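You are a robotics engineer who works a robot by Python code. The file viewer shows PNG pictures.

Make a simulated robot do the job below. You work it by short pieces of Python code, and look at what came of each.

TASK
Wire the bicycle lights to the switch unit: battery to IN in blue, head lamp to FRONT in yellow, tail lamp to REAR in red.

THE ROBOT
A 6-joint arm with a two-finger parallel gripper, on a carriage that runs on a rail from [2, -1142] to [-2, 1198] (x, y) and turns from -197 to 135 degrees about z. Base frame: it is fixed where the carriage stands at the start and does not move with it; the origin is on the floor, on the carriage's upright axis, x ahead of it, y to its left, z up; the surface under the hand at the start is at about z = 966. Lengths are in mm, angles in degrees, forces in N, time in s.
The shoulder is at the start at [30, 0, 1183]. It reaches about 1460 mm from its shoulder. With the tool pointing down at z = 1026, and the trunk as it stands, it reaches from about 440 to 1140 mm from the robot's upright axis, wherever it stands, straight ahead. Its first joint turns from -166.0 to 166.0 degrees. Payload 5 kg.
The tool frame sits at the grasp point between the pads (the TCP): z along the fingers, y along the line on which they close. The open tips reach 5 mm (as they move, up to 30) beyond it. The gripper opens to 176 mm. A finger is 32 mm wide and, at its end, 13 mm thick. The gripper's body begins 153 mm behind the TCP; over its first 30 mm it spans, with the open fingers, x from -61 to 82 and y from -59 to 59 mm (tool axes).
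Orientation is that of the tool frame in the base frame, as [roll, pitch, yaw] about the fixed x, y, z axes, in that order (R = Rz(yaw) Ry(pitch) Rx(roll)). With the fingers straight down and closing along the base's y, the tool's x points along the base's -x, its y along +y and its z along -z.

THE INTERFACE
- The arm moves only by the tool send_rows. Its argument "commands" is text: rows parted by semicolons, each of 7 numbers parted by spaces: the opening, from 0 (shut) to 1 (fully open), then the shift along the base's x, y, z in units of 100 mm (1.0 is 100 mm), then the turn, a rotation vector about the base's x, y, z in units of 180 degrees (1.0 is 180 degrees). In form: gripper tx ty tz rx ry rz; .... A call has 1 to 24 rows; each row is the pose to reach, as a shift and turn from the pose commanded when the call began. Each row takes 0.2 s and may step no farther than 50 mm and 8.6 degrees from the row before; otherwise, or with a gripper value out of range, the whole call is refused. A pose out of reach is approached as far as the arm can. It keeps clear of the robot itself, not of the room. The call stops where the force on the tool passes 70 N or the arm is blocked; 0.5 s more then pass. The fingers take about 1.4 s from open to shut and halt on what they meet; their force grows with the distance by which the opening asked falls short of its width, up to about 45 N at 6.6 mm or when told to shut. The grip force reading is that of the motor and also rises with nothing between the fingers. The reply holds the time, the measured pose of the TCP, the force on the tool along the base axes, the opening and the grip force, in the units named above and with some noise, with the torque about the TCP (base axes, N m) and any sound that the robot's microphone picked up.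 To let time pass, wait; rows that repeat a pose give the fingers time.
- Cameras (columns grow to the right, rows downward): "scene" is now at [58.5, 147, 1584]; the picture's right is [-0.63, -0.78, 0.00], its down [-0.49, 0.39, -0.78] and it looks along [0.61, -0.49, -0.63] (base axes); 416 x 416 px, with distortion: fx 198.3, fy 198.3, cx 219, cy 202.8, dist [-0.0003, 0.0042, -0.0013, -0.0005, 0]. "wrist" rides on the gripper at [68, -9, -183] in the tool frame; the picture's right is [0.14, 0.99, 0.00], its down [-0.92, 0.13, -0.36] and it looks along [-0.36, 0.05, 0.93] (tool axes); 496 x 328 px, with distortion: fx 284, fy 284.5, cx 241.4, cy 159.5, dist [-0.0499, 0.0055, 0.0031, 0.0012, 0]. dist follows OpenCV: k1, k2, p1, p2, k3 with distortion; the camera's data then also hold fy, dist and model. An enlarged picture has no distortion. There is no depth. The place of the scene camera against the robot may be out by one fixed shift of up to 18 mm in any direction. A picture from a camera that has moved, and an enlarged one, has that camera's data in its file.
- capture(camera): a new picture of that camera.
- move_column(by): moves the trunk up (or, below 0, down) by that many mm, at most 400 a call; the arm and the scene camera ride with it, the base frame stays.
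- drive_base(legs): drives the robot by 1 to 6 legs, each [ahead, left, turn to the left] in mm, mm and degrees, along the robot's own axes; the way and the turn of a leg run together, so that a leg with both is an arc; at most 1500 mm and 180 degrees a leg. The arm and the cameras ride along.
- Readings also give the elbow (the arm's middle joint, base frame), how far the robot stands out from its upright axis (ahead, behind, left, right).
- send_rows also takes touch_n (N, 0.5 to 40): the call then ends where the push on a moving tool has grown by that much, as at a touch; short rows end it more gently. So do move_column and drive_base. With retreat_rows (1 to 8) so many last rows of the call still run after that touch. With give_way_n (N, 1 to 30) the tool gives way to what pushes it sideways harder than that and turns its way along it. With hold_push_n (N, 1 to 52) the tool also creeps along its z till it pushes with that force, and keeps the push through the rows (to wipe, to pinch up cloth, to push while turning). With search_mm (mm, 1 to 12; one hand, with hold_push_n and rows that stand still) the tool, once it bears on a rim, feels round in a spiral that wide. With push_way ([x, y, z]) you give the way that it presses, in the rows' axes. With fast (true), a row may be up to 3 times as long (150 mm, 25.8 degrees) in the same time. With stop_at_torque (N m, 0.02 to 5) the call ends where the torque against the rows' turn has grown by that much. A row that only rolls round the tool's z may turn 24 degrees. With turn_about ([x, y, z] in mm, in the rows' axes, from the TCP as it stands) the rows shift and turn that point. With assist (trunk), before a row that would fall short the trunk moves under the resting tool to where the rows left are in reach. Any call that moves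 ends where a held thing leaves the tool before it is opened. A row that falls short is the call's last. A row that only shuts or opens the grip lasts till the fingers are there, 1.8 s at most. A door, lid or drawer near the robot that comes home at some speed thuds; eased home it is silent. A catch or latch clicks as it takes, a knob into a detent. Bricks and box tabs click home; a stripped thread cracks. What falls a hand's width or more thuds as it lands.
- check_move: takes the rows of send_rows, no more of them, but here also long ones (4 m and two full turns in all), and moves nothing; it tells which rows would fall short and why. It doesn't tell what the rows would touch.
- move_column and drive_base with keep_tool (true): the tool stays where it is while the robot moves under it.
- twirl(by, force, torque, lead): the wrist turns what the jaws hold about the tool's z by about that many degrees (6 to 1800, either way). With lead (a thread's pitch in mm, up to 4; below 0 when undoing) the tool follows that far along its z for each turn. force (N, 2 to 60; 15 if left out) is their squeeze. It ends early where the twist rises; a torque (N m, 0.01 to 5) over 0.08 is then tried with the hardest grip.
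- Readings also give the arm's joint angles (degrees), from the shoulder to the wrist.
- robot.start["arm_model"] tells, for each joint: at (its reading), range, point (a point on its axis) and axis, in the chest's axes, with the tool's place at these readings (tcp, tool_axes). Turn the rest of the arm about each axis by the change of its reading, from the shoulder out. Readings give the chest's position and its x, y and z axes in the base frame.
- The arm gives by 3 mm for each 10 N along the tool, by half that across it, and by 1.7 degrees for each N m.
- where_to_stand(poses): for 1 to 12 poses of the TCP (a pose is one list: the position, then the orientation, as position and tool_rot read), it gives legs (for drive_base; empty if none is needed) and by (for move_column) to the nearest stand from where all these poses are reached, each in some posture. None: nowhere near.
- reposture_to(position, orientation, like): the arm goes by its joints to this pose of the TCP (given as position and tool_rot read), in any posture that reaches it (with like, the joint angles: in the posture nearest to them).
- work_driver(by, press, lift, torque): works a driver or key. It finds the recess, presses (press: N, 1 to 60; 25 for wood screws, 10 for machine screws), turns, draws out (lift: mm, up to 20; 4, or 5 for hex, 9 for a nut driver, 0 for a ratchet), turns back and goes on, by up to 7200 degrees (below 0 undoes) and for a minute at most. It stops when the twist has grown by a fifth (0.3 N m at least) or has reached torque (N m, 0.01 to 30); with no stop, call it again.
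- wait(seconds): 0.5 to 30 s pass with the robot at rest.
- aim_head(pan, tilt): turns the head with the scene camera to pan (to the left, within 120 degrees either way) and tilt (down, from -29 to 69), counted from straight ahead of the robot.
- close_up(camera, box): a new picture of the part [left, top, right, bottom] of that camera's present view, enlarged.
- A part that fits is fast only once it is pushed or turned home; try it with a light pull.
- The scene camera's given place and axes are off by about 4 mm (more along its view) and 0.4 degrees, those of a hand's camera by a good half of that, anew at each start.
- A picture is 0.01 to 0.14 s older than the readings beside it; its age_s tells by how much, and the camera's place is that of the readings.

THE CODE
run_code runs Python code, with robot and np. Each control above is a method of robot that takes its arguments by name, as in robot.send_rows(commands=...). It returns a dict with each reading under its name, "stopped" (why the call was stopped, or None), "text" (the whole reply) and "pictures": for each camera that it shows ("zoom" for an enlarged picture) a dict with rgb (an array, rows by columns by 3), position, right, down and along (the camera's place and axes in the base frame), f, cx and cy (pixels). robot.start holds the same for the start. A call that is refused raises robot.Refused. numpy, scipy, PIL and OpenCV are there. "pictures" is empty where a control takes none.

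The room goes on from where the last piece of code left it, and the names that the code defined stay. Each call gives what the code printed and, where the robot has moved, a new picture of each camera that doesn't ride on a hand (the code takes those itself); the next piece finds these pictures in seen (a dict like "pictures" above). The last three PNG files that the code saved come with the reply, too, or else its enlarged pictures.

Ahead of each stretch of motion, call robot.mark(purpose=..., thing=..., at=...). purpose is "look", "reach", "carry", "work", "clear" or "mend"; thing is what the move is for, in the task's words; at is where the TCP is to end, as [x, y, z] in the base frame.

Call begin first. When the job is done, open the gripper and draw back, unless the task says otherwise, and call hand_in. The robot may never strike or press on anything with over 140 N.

Request:
begin()

```text
The code runs in /workdir/runs/start0.
time: 0.0
position: [682.4, -467.9, 1315.2]
tool_rot: [-180.0, 0.0, 180.0]
contact_force: [0.7, 0.2, 0.1]
ft_torque: [0.02, 0.0, -0.03]
width: 176.0
grip_force: 0.1
joint angles: [35.6, 27.4, 0.0, 79.2, 0.0, 73.4, -35.6]
elbow: [306.4, -197.4, 1739.5]
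trunk travel left (down, up): [-150.0, 200.0]
robot x, y, heading: [-0.5, -1.1, 0.0]
stands out: [747.0, 247.0, 1428.0, 1372.0]
chest position: [0.1, -0.6, 1183.5]
chest axes: [[1.0, 0.0, 0.0], [0.0, 1.0, 0.0], [0.0, 0.0, 1.0]]
head pan, tilt: [-38.8, 39.0]
at 0 s; pictures: scene
```

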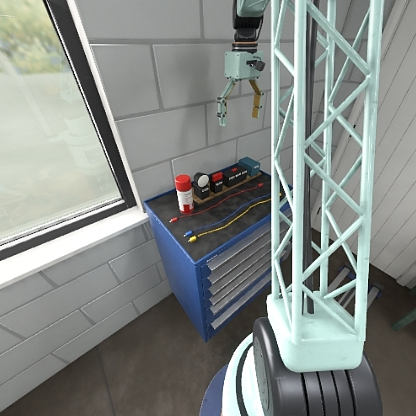

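```python
from PIL import Image
print(robot.start.keys())
print(robot.start['arm_model'])
def sv(p,n,s=1):
    im=Image.fromarray(p['rgb'])
    if s!=1: im=im.resize((int(im.width*s),int(im.height*s)),Image.LANCZOS)
    im.save(n)
r=robot.close_up(camera='scene',box=[155,140,285,270]); print(r['text']); z0=r['pictures']['zoom']; print({k:v for k,v in z0.items() if k!='rgb'}, z0['rgb'].shape)
sv(z0,'a.png',2)
r=robot.capture(camera='wrist'); w0=r['pictures']['wrist']; sv(w0,'b.png',2);print({k:v for k,v in w0.items() if k!='rgb'})
```

```text
dict_keys(['stopped', 'text', 'time', 'position', 'tool_rot', 'contact_force', 'ft_torque', 'width', 'grip_force', 'joint angles', 'elbow', 'trunk travel left (down, up)', 'robot x, y, heading', 'stands out', 'chest position', 'chest axes', 'head pan, tilt', 'pictures', 'arm_model'])
{'at': [35.6, 27.42, 0.0, 79.15, -0.01, 73.42, -35.59], 'range': [[-164.0, 164.0], [-84.0, 118.0], [0.0, 0.0], [2.0, 147.0], [-164.0, 164.0], [-115.0, 115.0], [-172.0, 172.0]], 'point': [[30.0, 0.0, -178.0], [30.0, 0.0, 0.0], [103.0, -52.2, 173.0], [305.7, -197.4, 555.9], [433.5, -288.9, 556.1], [682.7, -467.3, 464.9], [682.7, -467.3, 394.9]], 'axis': [[0.0, 0.0, -1.0], [0.5821, 0.8131, 0.0], [0.0, 0.0, 0.0], [0.5821, 0.8131, 0.0], [0.7793, -0.558, -0.2852], [0.5821, 0.8131, -0.0002], [0.0, -0.0002, -1.0]], 'slides': [False, False, False, False, False, False, False], 'tcp': [682.7, -467.4, 131.9], 'tool_axes': [[-1.0, 0.0001, 0.0], [0.0001, 1.0, -0.0002], [0.0, -0.0002, -1.0]]}
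3.20 times; it has an f, cx and cy of its own
{'position': array([  58.5,  147. , 1584. ]), 'right': array([-0.6261, -0.7797,  0.    ]), 'down': array([-0.4903,  0.3937, -0.7776]), 'along': array([ 0.6063, -0.4868, -0.6288]), 'f': 634.1, 'cx': 204.5, 'cy': 200.5, 'age_s': 0.018} (416, 416, 3)
{'position': array([ 617.5, -476. , 1498.9]), 'right': array([-1.374e-01,  9.905e-01,  1.000e-04]), 'down': array([0.9234, 0.1281, 0.362 ]), 'along': array([ 0.3585,  0.0498, -0.9322]), 'f': 284.0, 'cx': 241.4, 'cy': 159.5, 'fy': 284.5, 'dist': array([-0.0499,  0.0055,  0.0031,  0.0012,  0.    ]), 'model': 'radial', 'age_s': 0.031}
at 0 s; pictures: a.png, b.png
```

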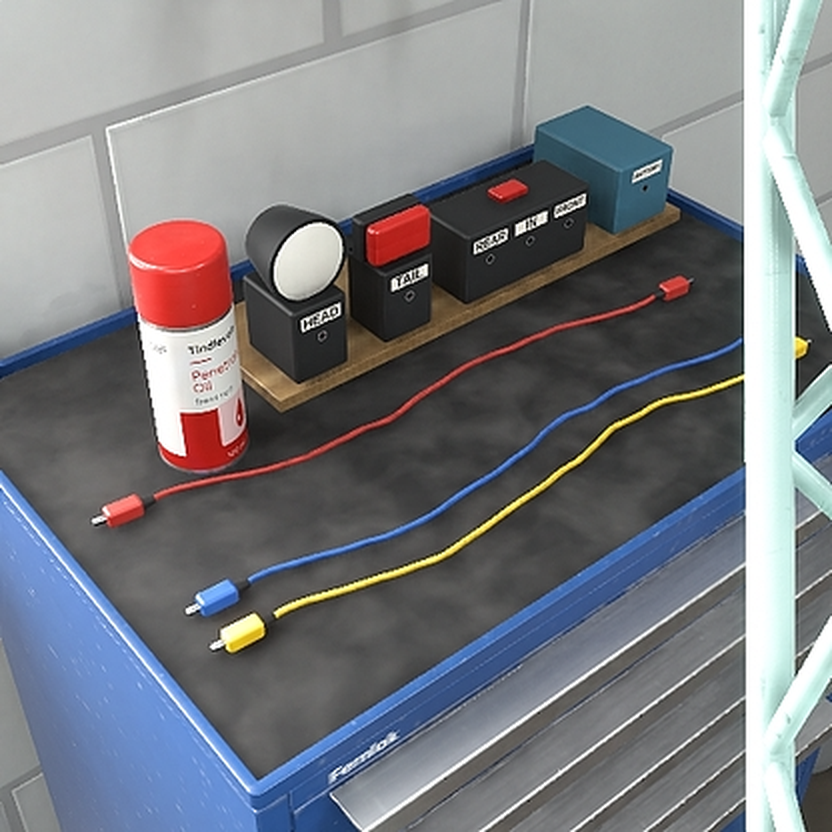

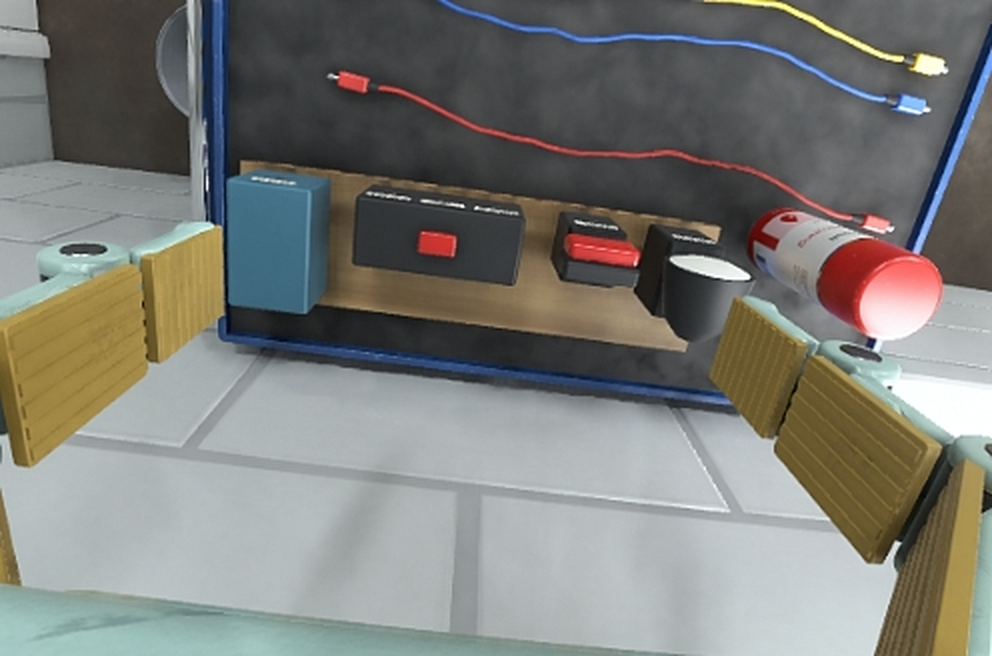

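```python
import cv2, json
def cu(cam,box):
    return robot.close_up(camera=cam,box=[int(b) for b in box])['pictures']['zoom']
Z={}
Z['s1']=cu('scene',[188,165,236,213])
Z['s2']=cu('scene',[218,150,266,198])
Z['s3']=cu('scene',[162,205,210,253])
for k,n in zip(['s1','s2','s3'],'abc'):
    sv(Z[k],n+'.png',2); print({kk:v for kk,v in Z[k].items() if kk in('f','cx','cy')},Z[k]['rgb'].shape)
```

```text
{'f': 1718.6, 'cx': 268.5, 'cy': 327.6} (416, 416, 3)
{'f': 1718.6, 'cx': 8.6, 'cy': 457.1} (416, 416, 3)
{'f': 1715.7, 'cx': 493.5, 'cy': -19.1} (416, 416, 3)
at 0 s; pictures: a.png, b.png, c.png
```

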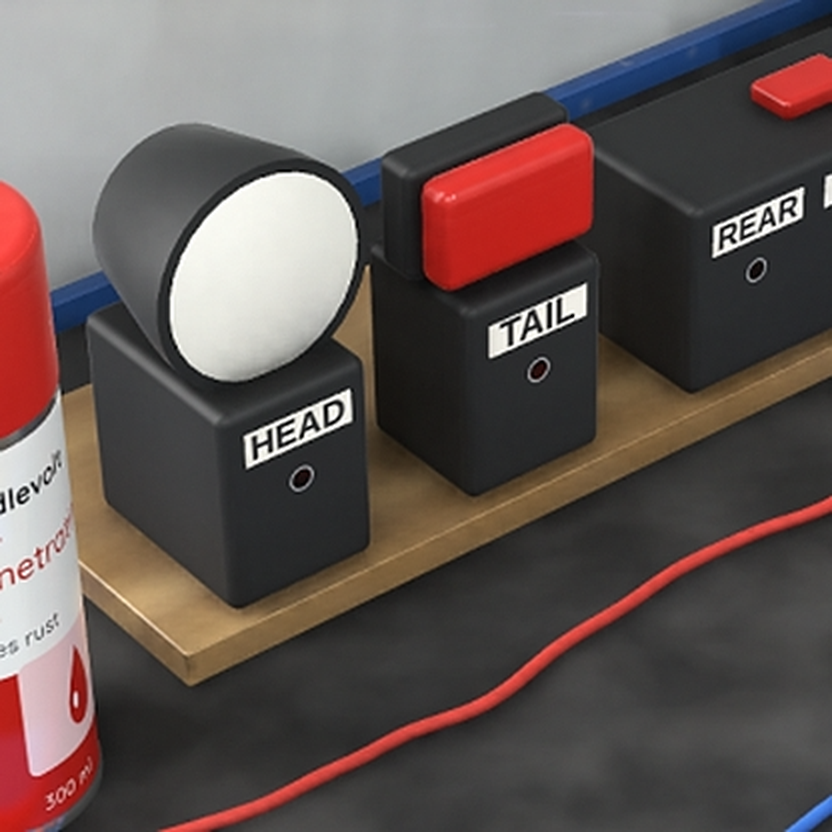

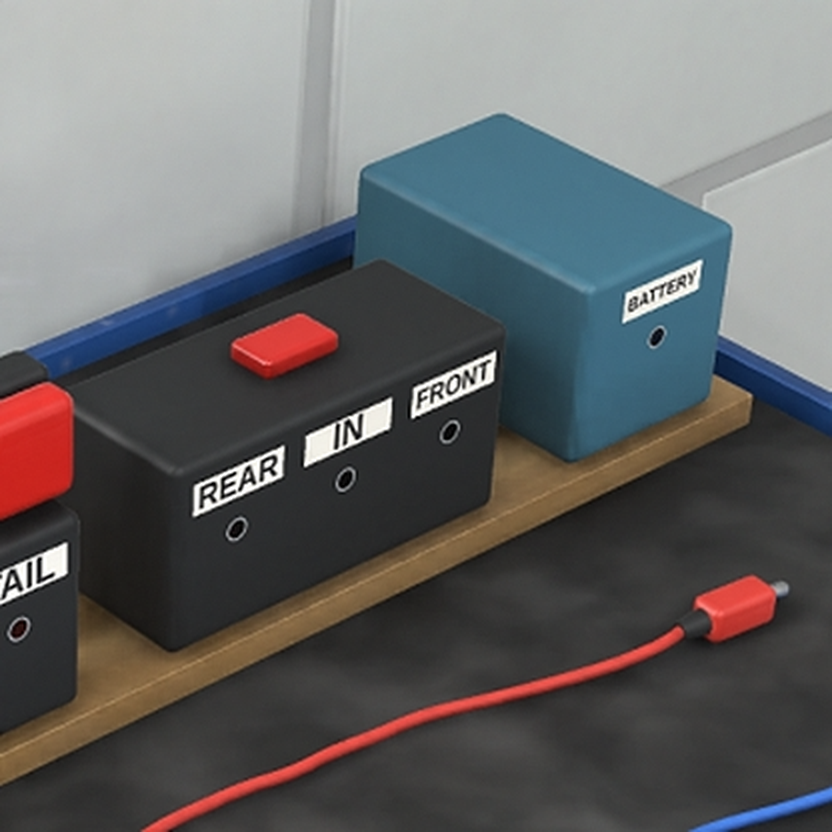

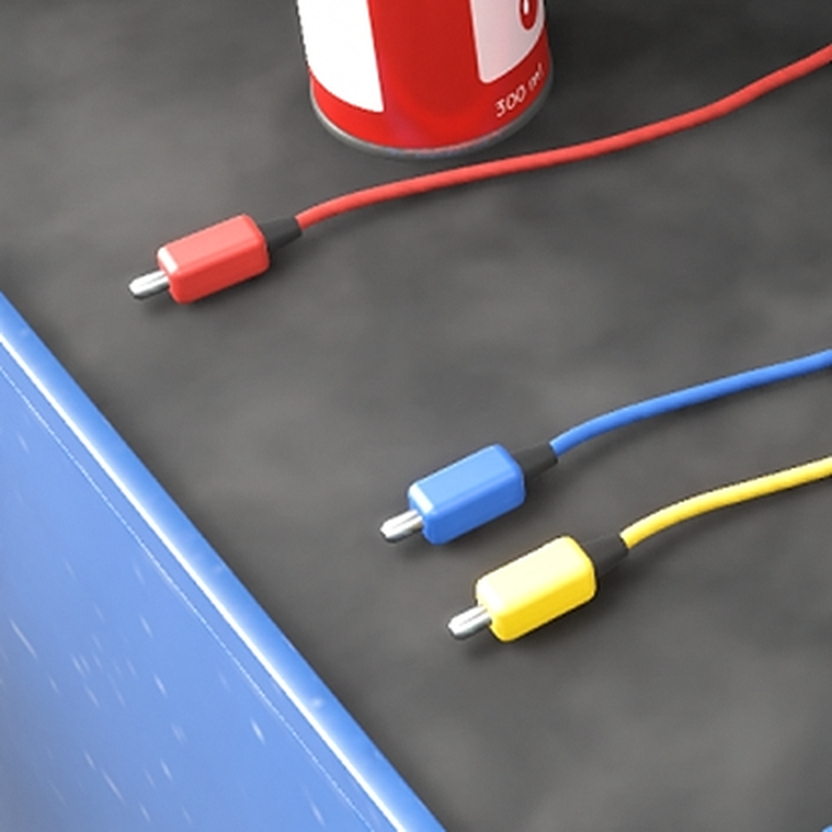

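```python
Z['w1']=cu('wrist',[100,10,260,170])
Z['w2']=cu('wrist',[240,40,400,200])
Z['w3']=cu('wrist',[376,10,496,130])
for k,n in zip(['w1','w2','w3'],'abc'):
    sv(Z[k],n+'.png',2); print({kk:v for kk,v in Z[k].items() if kk!='rgb'},Z[k]['rgb'].shape)
```

```text
{'position': array([ 617.5, -476. , 1498.9]), 'right': array([-1.374e-01,  9.905e-01,  1.000e-04]), 'down': array([0.9234, 0.1281, 0.362 ]), 'along': array([ 0.3585,  0.0498, -0.9322]), 'f': 558.3, 'cx': 373.0, 'cy': 303.7, 'age_s': 0.031} (324, 496, 3)
{'position': array([ 617.5, -476. , 1498.9]), 'right': array([-1.374e-01,  9.905e-01,  1.000e-04]), 'down': array([0.9234, 0.1281, 0.362 ]), 'along': array([ 0.3585,  0.0498, -0.9322]), 'f': 563.0, 'cx': 88.2, 'cy': 243.4, 'age_s': 0.031} (324, 496, 3)
{'position': array([ 617.5, -476. , 1498.9]), 'right': array([-1.374e-01,  9.905e-01,  1.000e-04]), 'down': array([0.9234, 0.1281, 0.362 ]), 'along': array([ 0.3585,  0.0498, -0.9322]), 'f': 715.3, 'cx': -188.2, 'cy': 399.9, 'age_s': 0.031} (324, 496, 3)
at 0 s; pictures: a.png, b.png, c.png
```

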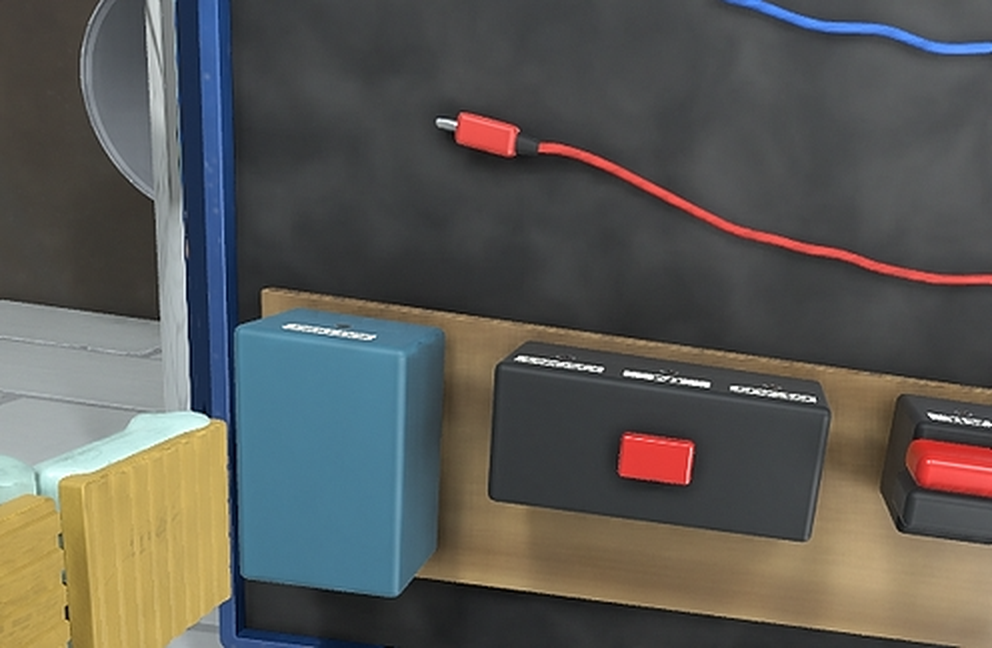

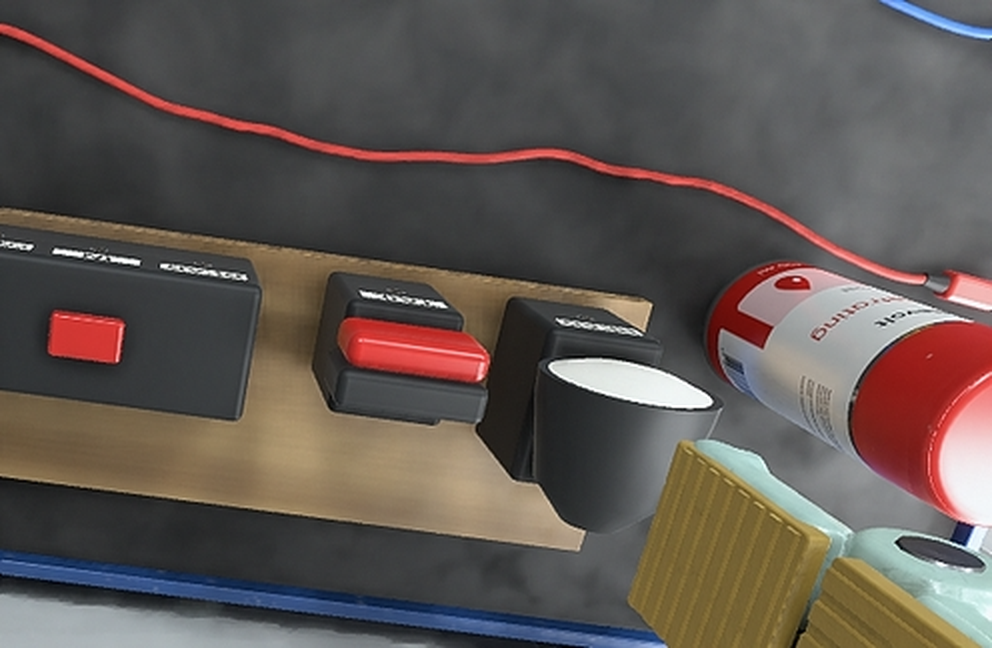

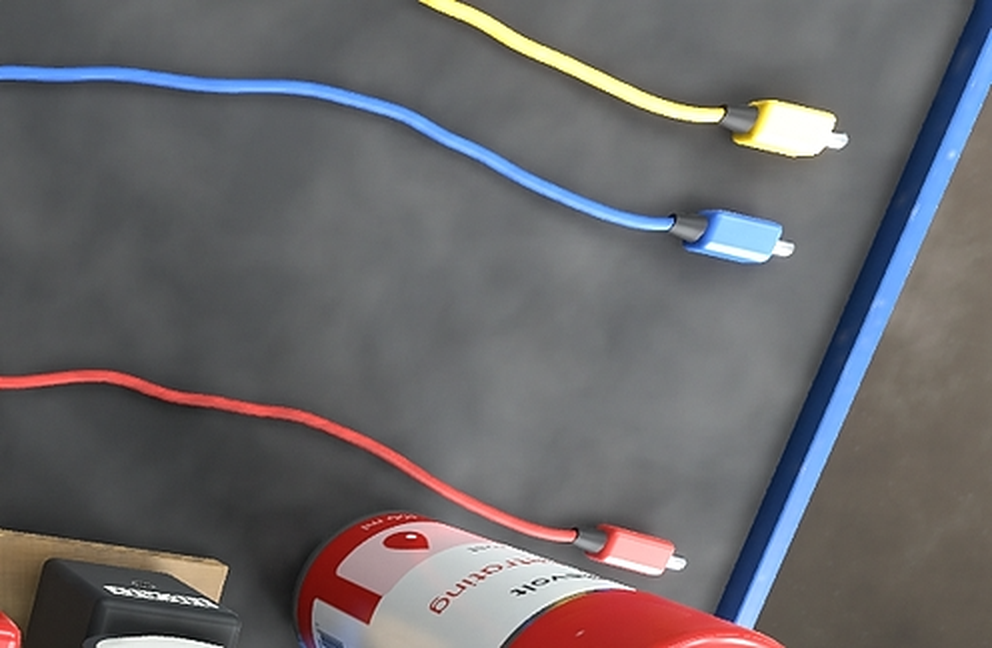

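```python
def ray(p,u,v):
    if 'dist' in p:
        K=np.array([[p['f'],0,p['cx']],[0,p.get('fy',p['f']),p['cy']],[0,0,1]])
        x,y=cv2.undistortPoints(np.array([[[u,v]]],float),K,np.array(p['dist'],float))[0,0]
    else: x,y=(u-p['cx'])/p['f'],(v-p['cy'])/p['f']
    d=p['along']+x*p['right']+y*p['down']; return np.array(p['position'],float),d/np.linalg.norm(d)
def ray2(p,u,v,s=2): return ray(p,(u+.5)/s-.5,(v+.5)/s-.5)
def tri(rs):
    A=np.zeros((3,3));b=np.zeros(3)
    for o,d in rs:
        M=np.eye(3)-np.outer(d,d);A+=M;b+=M@o
    X=np.linalg.solve(A,b)
    return X,[round(float(np.linalg.norm(np.cross(X-o,d))),2) for o,d in rs]
def onz(r,z): o,d=r; return o+d*(z-o[2])/d[2]
def proj(p,X):
    d=np.array(X,float)-p['position']; x,y=d@p['right']/(d@p['along']),d@p['down']/(d@p['along'])
    if 'dist' in p:
        k1,k2,p1,p2,k3=p['dist'];r2=x*x+y*y;k=1+k1*r2+k2*r2*r2
        x,y=x*k+2*p1*x*y+p2*(r2+2*x*x),y*k+p1*(r2+2*y*y)+2*p2*x*y
    return np.array([p['cx']+p['f']*x,p['cy']+p.get('fy',p['f'])*y])
np.set_printoptions(precision=2,suppress=True)
pairs={'redR tip':(('s2',787,587),('w1',436,122)),
'redL tip':(('s3',132,291),('w3',686,565)),
'blueL tip':(('s3',383,533),('w3',794,249)),
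'yelL tip':(('s3',450,631),('w3',848,141)),
'redL boot':(('s3',299,222),('w3',577,536)),
'blueL boot':(('s3',554,451),('w3',672,223)),
'yelL boot':(('s3',624,543),('w3',723,115)),
'redR boot':(('s2',682,631),('w1',539,148)),
'board corner R':(('s2',752,396),('w1',262,290)),
'board corner L':(('s1',189,655),('w2',655,301)),
'bat sock':(('s2',657,337),('w1',343,326)),
'head sock':(('s1',301,477),('w3',143,583)),
'button':(('s2',285,339),('w1',656,459)),
}
for k,(a,b) in pairs.items():
    r1=ray2(Z[a[0]],*a[1:]);r2=ray2(Z[b[0]],*b[1:])
    print(k,*tri([r1,r2]),onz(r1,972),onz(r2,972))
Z['s4']=cu('scene',[250,175,298,223]); sv(Z['s4'],'a.png',2)
```

```text
redR tip [ 614.62 -609.66  983.  ] [0.63, 0.63] [ 624.43 -624.08  972.  ] [ 615.02 -612.05  972.  ]
redL tip [673.56 -73.12 977.68] [1.46, 1.46] [681.07 -74.64 972.  ] [673.09 -70.09 972.  ]
blueL tip [565.03 -80.69 977.7 ] [1.31, 1.31] [571.15 -82.23 972.  ] [563.56 -77.52 972.  ]
yelL tip [530.64 -77.34 977.45] [1.11, 1.11] [535.99 -78.83 972.  ] [528.99 -74.14 972.  ]
redL boot [ 668.55 -117.92  978.88] [1.2, 1.2] [ 676.88 -120.49  972.  ] [ 668.33 -114.25  972.  ]
blueL boot [ 562.48 -125.66  977.72] [0.66, 0.66] [ 567.9  -127.93  972.  ] [ 561.41 -122.37  972.  ]
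yelL boot [ 528.43 -122.39  977.57] [0.34, 0.34] [ 533.08 -124.7   972.  ] [ 527.24 -118.89  972.  ]
redR boot [ 618.74 -565.76  982.85] [0.72, 0.72] [ 628.38 -579.21  972.  ] [ 619.31 -567.13  972.  ]
board corner R [ 693.67 -681.    989.72] [0.24, 0.24] [ 712.48 -705.91  972.  ] [ 696.5  -687.95  972.  ]
board corner L [ 695.04 -242.14  985.01] [1.56, 1.56] [ 710.65 -250.03  972.  ] [ 695.78 -237.43  972.  ]
bat sock [ 698.05 -632.91 1027.37] [0.1, 0.1] [ 761.6  -710.59  972.  ] [ 707.59 -651.25  972.  ]
head sock [ 700.3  -286.52 1022.52] [1.97, 1.97] [ 760.47 -324.84  972.  ] [ 707.39 -268.04  972.  ]
button [ 728.31 -496.59 1061.26] [1.0, 1.0] [ 843.79 -605.94  972.  ] [ 749.97 -501.56  972.  ]
at 0 s; pictures: a.png
```

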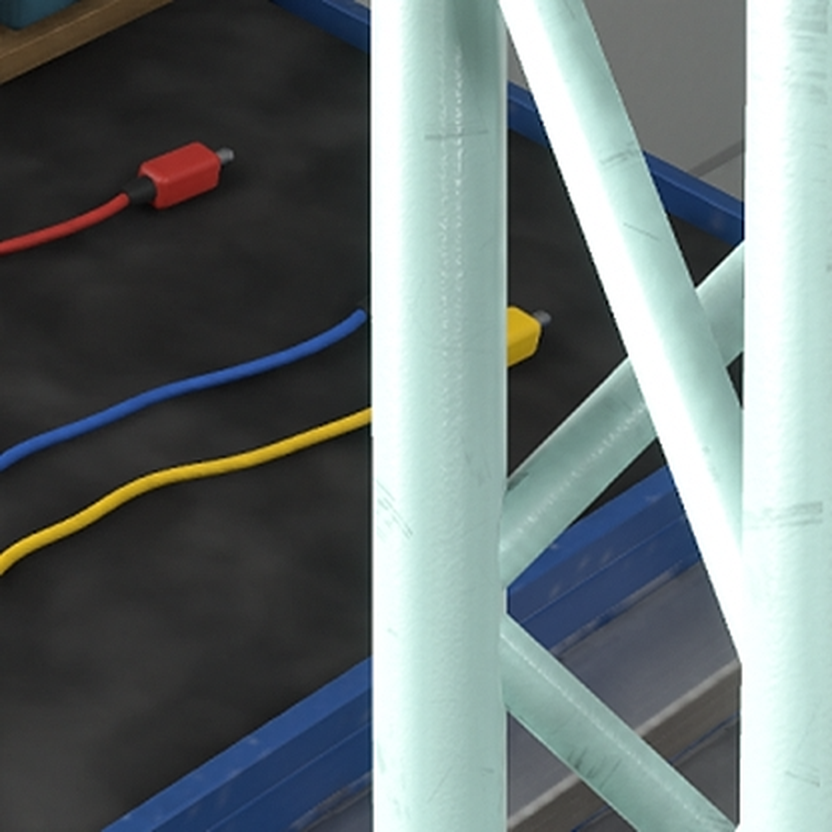

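```python
Z['s0']=z0; Z['w0']=w0
Z['s5']=cu('scene',[160,168,212,220]); sv(Z['s5'],'a.png',2)
Z['w4']=cu('wrist',[316,80,496,198]); sv(Z['w4'],'b.png',2)
for n,uv in {'front-left corner':(258,779),'front edge':(740,466),'left edge':(0,472),'back edge':(10,377),'back right':(668,200)}.items():
    print(n,onz(ray2(z0,*uv),972))
print('blueR boot',onz(ray2(Z['s4'],362,316),982),'yelR tip',onz(ray2(Z['s4'],549,318),982))
for n,(k,u,v) in {'HEAD':('s1',301,477),'TAIL':('s1',539,370),'REAR':('s2',237,529),'IN':('s2',345,479),'FRONT':('s2',450,431),'BAT':('s2',657,337)}.items():
    o,d=ray2(Z[k],u,v); print(n,o+d*(700-o[0])/d[0])
```

```text
front-left corner [439.21 -49.68 972.  ]
front edge [ 441.44 -466.49  972.  ]
left edge [769.93 -47.11 972.  ]
back edge [ 869.15 -101.07  972.  ]
back right [ 732.68 -710.93  972.  ]
blueR boot [ 532.92 -575.51  982.  ] yelR tip [ 497.56 -617.94  982.  ]
HEAD [ 700.   -284.19 1024.72]
TAIL [ 700.   -368.62 1024.44]
REAR [ 700.   -452.54 1024.91]
IN [ 700.   -496.73 1025.32]
FRONT [ 700.   -541.51 1025.5 ]
BAT [ 700.   -635.45 1025.62]
at 0 s; pictures: a.png, b.png
```

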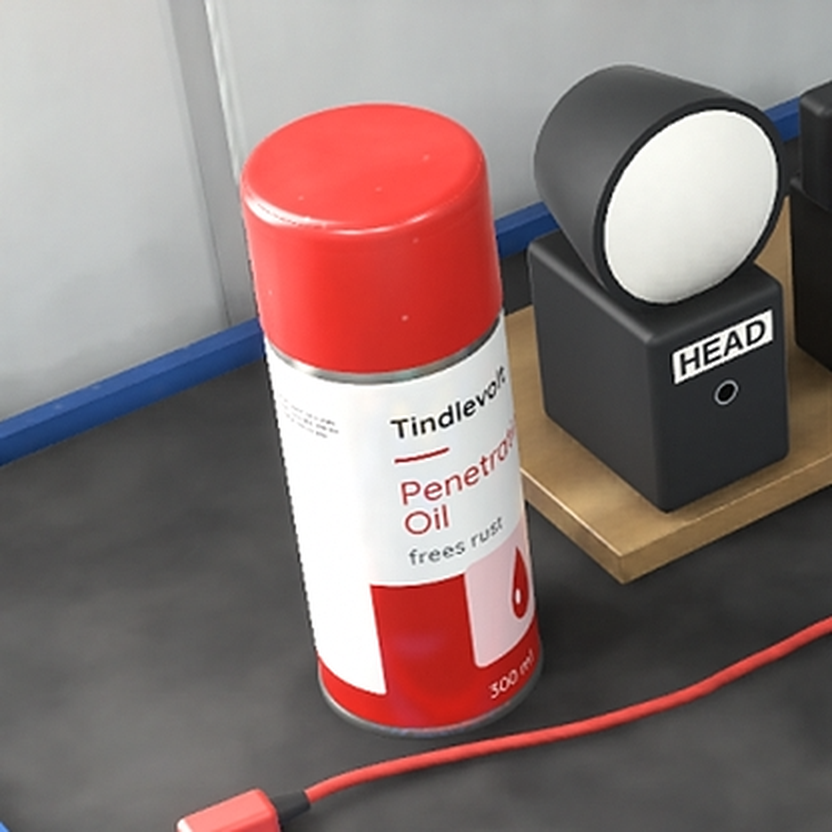

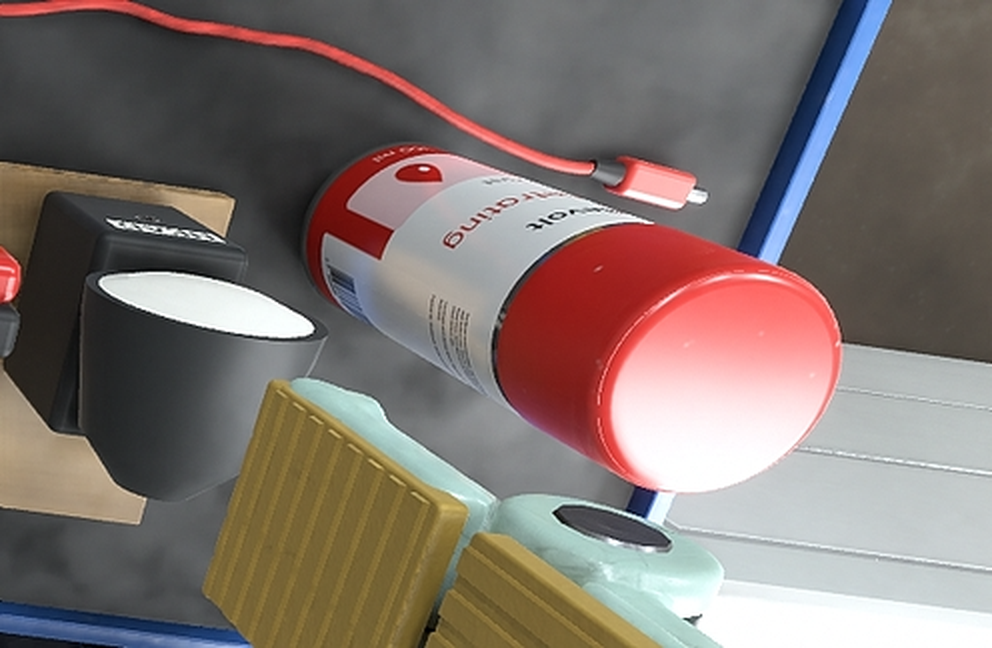

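```python
print('can top',tri([ray2(Z['s5'],366,163),ray2(Z['w4'],722,382)]))
print('can base',onz(ray2(Z['s5'],430,672),970), onz(ray2(Z['s5'],320,685),970),onz(ray2(Z['s5'],541,665),970))
print('lens',tri([ray2(Z['s5'],692,206),ray2(Z['w4'],205,304)]))
print('tail lens top',tri([ray2(Z['s1'],515,170),ray2(Z['w2'],420,345)]))
print('finger tip corners', [tri([ray2(Z['w4'],*uv), (np.array([682.4+dx,-467.9+88,1315.]),np.array([0,0,1.]))]) for uv,dx in (((275,381),-16),((203,590),16))])
Z['w5']=cu('wrist',[146,20,206,60]); sv(Z['w5'],'a.png',2)
Z['s6']=cu('scene',[180,10,300,130]); sv(Z['s6'],'b.png',2)
```

```text
can top (array([ 700.88, -178.25, 1144.25]), [2.02, 2.02])
can base [ 703.07 -176.31  970.  ] [ 718.28 -148.1   970.  ] [ 685.23 -203.55  970.  ]
lens (array([ 712.91, -286.43, 1082.04]), [1.81, 1.81])
tail lens top (array([ 708.94, -369.85, 1085.48]), [2.22, 2.22])
finger tip corners [(array([ 667.18, -380.31, 1314.64]), [0.89, 0.89]), (array([ 699.  , -380.41, 1313.56]), [0.79, 0.79])]
at 0 s; pictures: a.png, b.png
```

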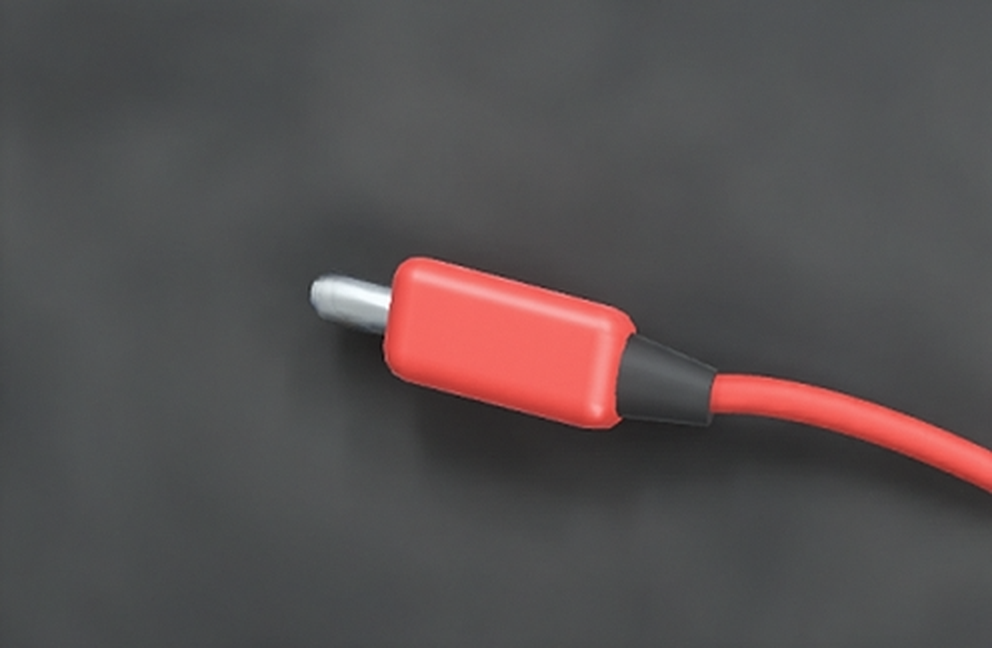

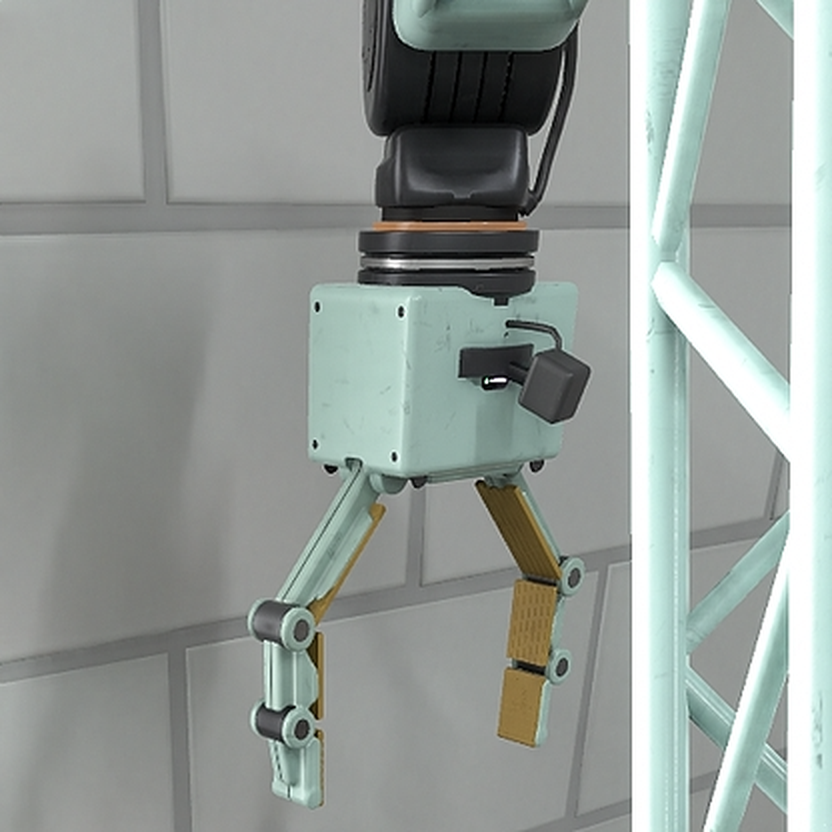

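```python
from scipy.spatial.transform import Rotation as Ro
from scipy.interpolate import PchipInterpolator
R0=np.diag([-1.,1,-1])
S={'p':np.array(robot.start['position'],float),'phi':0.,'w':176.}
LOG=[]
def rep(r):
    print({k:r.get(k) for k in ['stopped','time','position','tool_rot','contact_force','ft_torque','width','grip_force','joint angles']})
    ex=[l for l in r['text'].split('\n') if not any(l.startswith(k) for k in ['time','position','tool_rot','contact_force:','ft_torque','width','grip_force','joint','elbow','trunk','robot x','stands','chest','head pan'])]
    print(ex)
def plan(way,phi=None,w=None,v=38,wv=7.6,turn=(0,1),grip=(0,.7),n=None):
    """B-spline (corner cutting) through control points, eased in and out"""
    from scipy.interpolate import BSpline
    P=np.array([S['p']]+[np.array(q,float) for q in way]); k=min(2,len(P)-1)
    t=np.r_[[0]*k,np.linspace(0,1,len(P)-k+1),[1]*k]
    C=BSpline(t,P,k)(np.linspace(0,1,600)); L=np.r_[0,np.cumsum(np.linalg.norm(np.diff(C,axis=0),axis=1))]
    phi=S['phi'] if phi is None else phi; w=S['w'] if w is None else w
    def ease(x,a=.25):
        x=np.clip(x,0,1); vm=1/(1-a)
        return np.where(x<a,vm*x*x/(2*a),np.where(x>1-a,1-vm*(1-x)**2/(2*a),vm*(x-a/2)))
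    dphi=phi-S['phi']
    if n is None: n=int(min(24,max(2,np.ceil(L[-1]/.75/v),np.ceil(abs(dphi)/.9/wv/(turn[1]-turn[0])))))
    x=np.arange(1,n+1)/n
    pts=np.array([np.interp(ease(x)*L[-1],L,C[:,i]) for i in range(3)]).T if L[-1]>1e-6 else np.repeat(P[-1:],n,0)
    ph=S['phi']+dphi*ease((x-turn[0])/(turn[1]-turn[0]),.1)
    ws=S['w']+(w-S['w'])*np.clip((x-grip[0])/(grip[1]-grip[0]),0,1)
    return [(pts[i],ph[i],ws[i]) for i in range(n)]
def txt(rows):
    return '; '.join('%.4f %.4f %.4f %.4f 0 0 %.5f'%(w/176,*((p-S['p'])/100),(ph-S['phi'])/180) for p,ph,w in rows)
def send(rows,**kw):
    r=robot.send_rows(commands=txt(rows),**kw); LOG.append(r); S['r']=r
    p,ph,w=rows[-1]
    if r['stopped'] is None and 'hold_push_n' not in kw and 'give_way_n' not in kw: S.update(p=np.array(p,float),phi=float(ph),w=float(w))
    else: S.update(p=np.array(r['position'],float),phi=phi_of(r),w=float(w))
    rep(r); return r
def Rof(r): return Ro.from_euler('xyz',r['tool_rot'],degrees=True).as_matrix()
def phi_of(r):
    x=-Rof(r)[:,0]; return float(np.degrees(np.arctan2(x[1],x[0])))
rows=plan([[616,-588,1200],[616,-588,1065]],phi=84.5,w=46,turn=(0,.85))
print(len(rows)); print(robot.check_move(commands=txt(rows))['text'])
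robot.mark(purpose='reach',thing='red lead, right plug',at=[616,-588,1000])
r=send(rows)
print(r['pictures'].keys())
W={}
W['h0']=robot.capture(camera='wrist')['pictures']['wrist']; sv(W['h0'],'a.png',2)
Z['h0s']=cu('scene',[232,150,292,210]); sv(Z['h0s'],'b.png',2)
```

```text
15
every row is in reach
{'stopped': None, 'time': 3.5, 'position': [614.5, -587.8, 1066.0], 'tool_rot': [179.9, -0.1, -95.4], 'contact_force': [-0.5, -0.2, 0.6], 'ft_torque': [-0.03, 0.02, 0.04], 'width': 45.7, 'grip_force': 0.0, 'joint angles': [45.0, 38.5, 0.0, 91.2, -0.1, 50.4, -129.6]}
[]
dict_keys([])
at 4 s; pictures: scene, a.png, b.png
```

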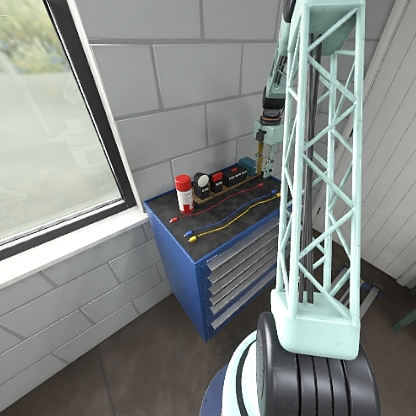

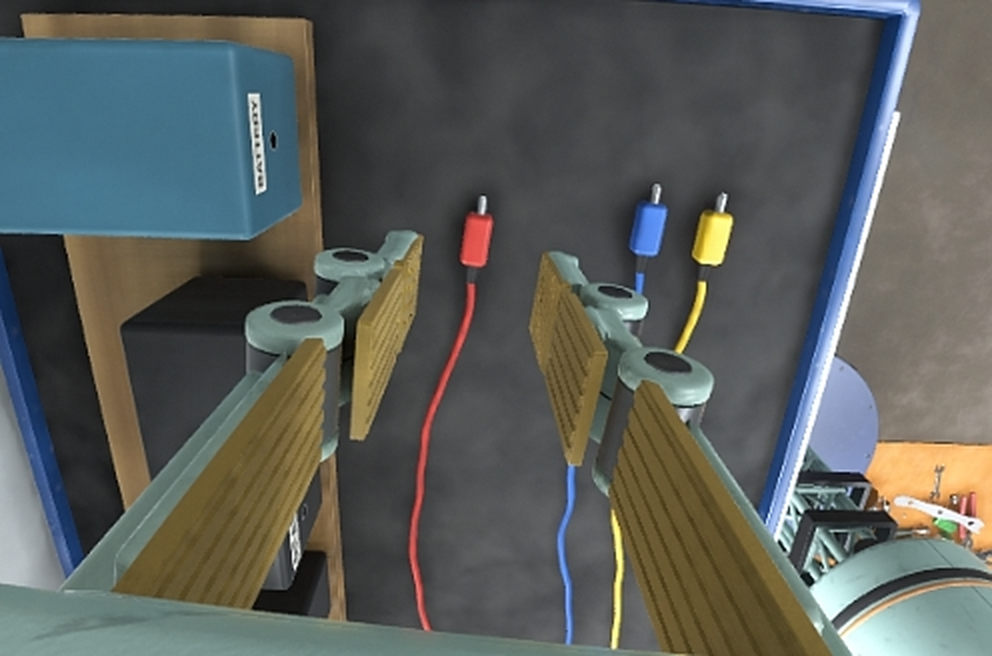

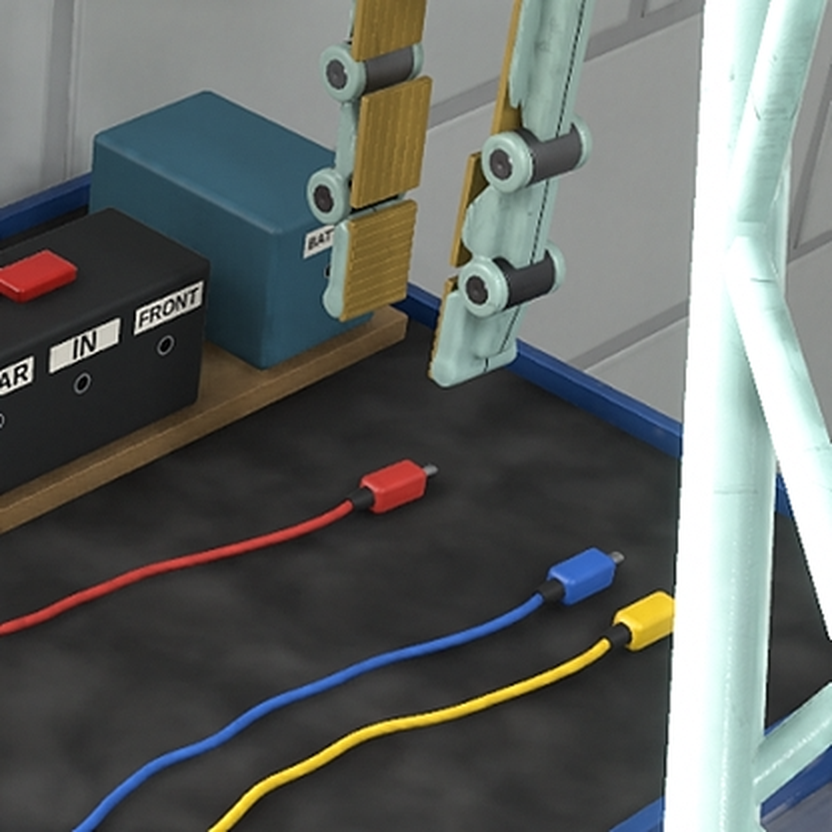

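```python
RH={'h0':robot.capture(camera='wrist')}; print(RH['h0']['text'])
Z['h0a']=cu('wrist',[180,85,310,171]); sv(Z['h0a'],'a.png',2)
Z['h0b']=cu('wrist',[290,82,390,148]); sv(Z['h0b'],'b.png',2)
Z['h0c']=cu('wrist',[60,0,240,119]); sv(Z['h0c'],'c.png',2)
for k in ['h0a','h0b','h0c']: print({kk:v for kk,v in Z[k].items() if kk!='rgb'})
```

```text
taken
{'position': array([ 621.8, -654.1, 1248.1]), 'right': array([-1.  , -0.05,  0.  ]), 'down': array([-0.04,  0.93,  0.36]), 'along': array([-0.02,  0.36, -0.93]), 'f': 1064.3, 'cx': 234.5, 'cy': 281.1, 'age_s': 0.024}
{'position': array([ 621.8, -654.1, 1248.1]), 'right': array([-1.  , -0.05,  0.  ]), 'down': array([-0.04,  0.93,  0.36]), 'along': array([-0.02,  0.36, -0.93]), 'f': 1363.3, 'cx': -231.6, 'cy': 379.4, 'age_s': 0.024}
{'position': array([ 621.8, -654.1, 1248.1]), 'right': array([-1.  , -0.05,  0.  ]), 'down': array([-0.04,  0.93,  0.36]), 'along': array([-0.02,  0.36, -0.93]), 'f': 729.1, 'cx': 492.9, 'cy': 428.2, 'age_s': 0.024}
at 4 s; pictures: a.png, b.png, c.png
```

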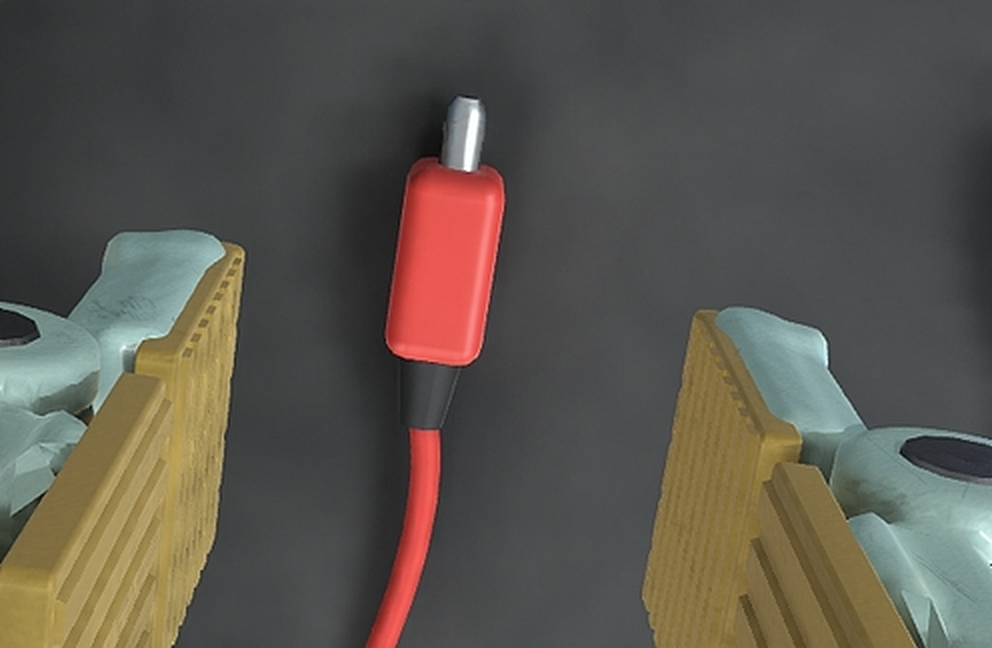

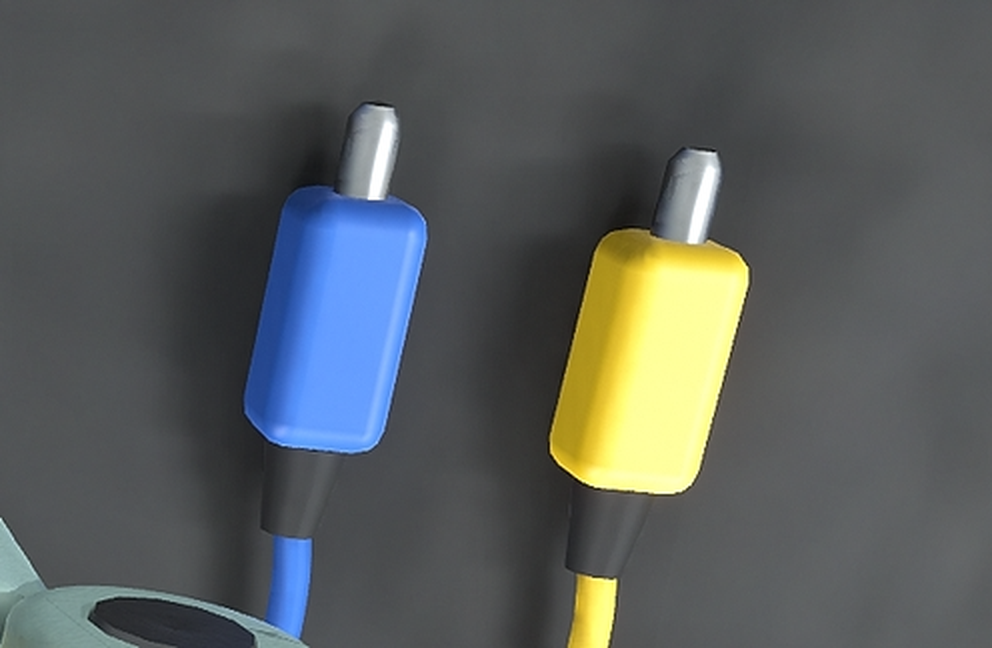

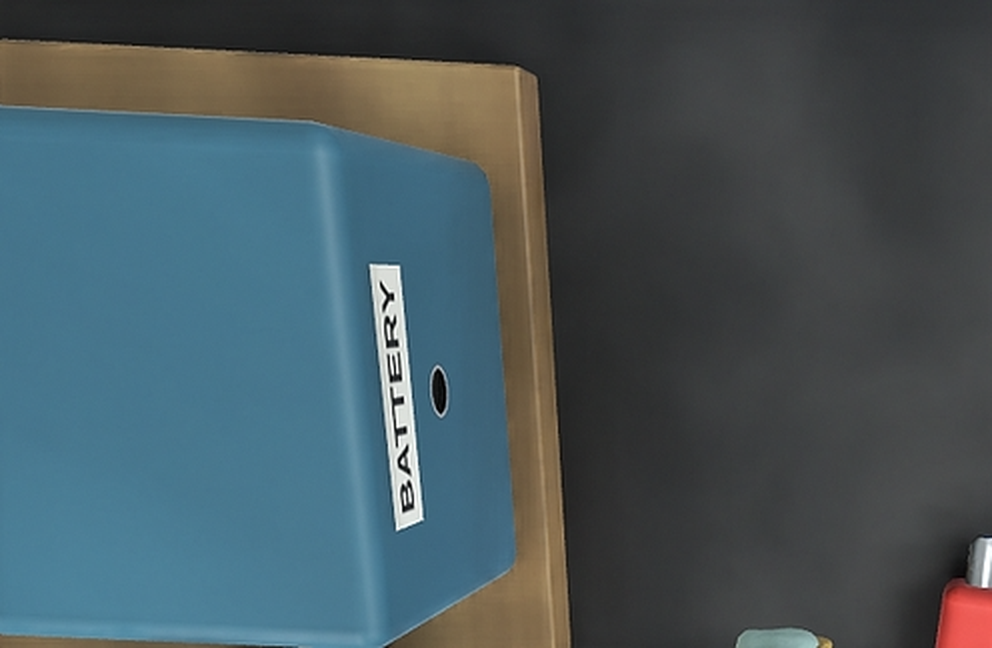

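```python
np.set_printoptions(precision=2,suppress=True)
print('redR tip',tri([ray2(Z['h0a'],468,99),ray2(Z['w5'],312,294)]),tri([ray2(Z['h0a'],468,99),ray2(Z['s2'],787,587)]))
print('redR boot',tri([ray2(Z['h0a'],425,428),ray2(Z['w5'],713,397)]),tri([ray2(Z['h0a'],425,428),ray2(Z['s2'],682,631)]))
print('bat sock',tri([ray2(Z['h0c'],439,391),ray2(Z['w1'],343,326)]),tri([ray2(Z['h0c'],439,391),ray2(Z['s2'],657,337)]))
print('board',tri([ray2(Z['h0c'],517,66),ray2(Z['w1'],262,290)]),tri([ray2(Z['h0c'],517,66),ray2(Z['s2'],752,396)]))
print('blue tip',tri([ray2(Z['h0b'],378,104),ray2(Z['h0s'],622,556)]))
r=S['r'];R=Rof(r);p=np.array(r['position'])
print('cam in tool',R.T@(Z['h0a']['position']-p), R.T@Z['h0a']['right'],R.T@Z['h0a']['along'])
cam=np.array([68,-9,-183.])
for uv,y in (((244,248),-22.85),((694,313),22.85)):
    o,d=ray2(Z['h0a'],*uv); d=R.T@d
    print('tip',cam+d*(y-cam[1])/d[1], cam+d*(16-cam[0])/d[0])
print('tips tri',tri([ray2(Z['h0a'],244,248),ray2(Z['h0s'],407,297)]))
for i in range(3):
    c=robot.capture(camera='wrist'); print(c.keys(), c['pictures']['wrist']['position'])
```

```text
redR tip (array([ 617.24, -611.  ,  974.51]), [2.18, 2.18]) (array([ 618.14, -612.81,  980.38]), [1.6, 1.6])
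redR boot (array([ 621.38, -566.59,  973.32]), [1.86, 1.86]) (array([ 622.19, -569.39,  979.95]), [1.21, 1.21])
bat sock (array([ 700.66, -635.86, 1020.38]), [1.44, 1.44]) (array([ 700.72, -636.63, 1024.78]), [0.21, 0.21])
board (array([ 695.84, -683.19,  985.92]), [1.58, 1.58]) (array([ 696.35, -683.97,  987.64]), [0.56, 0.56])
blue tip (array([ 535.73, -622.94,  979.02]), [2.93, 2.93])
cam in tool [  65.64  -13.19 -182.01] [ 0.14  0.99 -0.  ] [-0.36  0.05  0.93]
tip [ 22.81 -22.85   3.5 ] [ 16.   -24.94  31.62]
tip [14.02 22.85 38.39] [16.   21.68 30.26]
tips tri (array([ 640.1 , -608.32, 1049.89]), [0.56, 0.56])
dict_keys(['stopped', 'text', 'taken', 'pictures']) [ 621.8 -654.1 1248.1]
dict_keys(['stopped', 'text', 'taken', 'pictures']) [ 621.8 -654.1 1248.1]
dict_keys(['stopped', 'text', 'taken', 'pictures']) [ 621.8 -654.1 1248.1]
at 4 s; pictures: none, as the robot has not moved
```

```python
Z['h0d']=cu('wrist',[185,108,295,181]); sv(Z['h0d'],'a.png',2)
Z['h0t']=cu('scene',[248,158,280,190]); sv(Z['h0t'],'b.png',2)
def Rphi(phi): return Ro.from_euler('z',phi,degrees=True).as_matrix()@R0
pc=S['p']+Rphi(S['phi'])@cam
print(pc, Z['h0a']['position']-pc)
for n,k,uv in (('tip','h0a',(468,99)),('front','h0a',(459,168)),('boot','h0a',(425,428)),('l','h0a',(395,260)),('r','h0a',(494,268)),('btip','h0b',(378,104)),('bboot','h0b',(291,536)),('ytip','h0b',(702,150)),('yboot','h0b',(597,574))):
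    o,d=ray2(Z[k],*uv); print(n,onz((pc,d),973.5))
```

```text
[ 618.44 -656.55 1248.  ] [3.36 2.45 0.1 ]
tip [ 616.05 -613.29  973.5 ]
front [ 616.82 -604.44  973.5 ]
boot [ 619.88 -569.13  973.5 ]
l [ 624.67 -592.01  973.5 ]
r [ 611.66 -591.52  973.5 ]
btip [ 533.11 -623.01  973.5 ]
bboot [ 535.25 -578.46  973.5 ]
ytip [ 500.18 -619.99  973.5 ]
yboot [ 502.42 -575.76  973.5 ]
at 4 s; pictures: a.png, b.png
```

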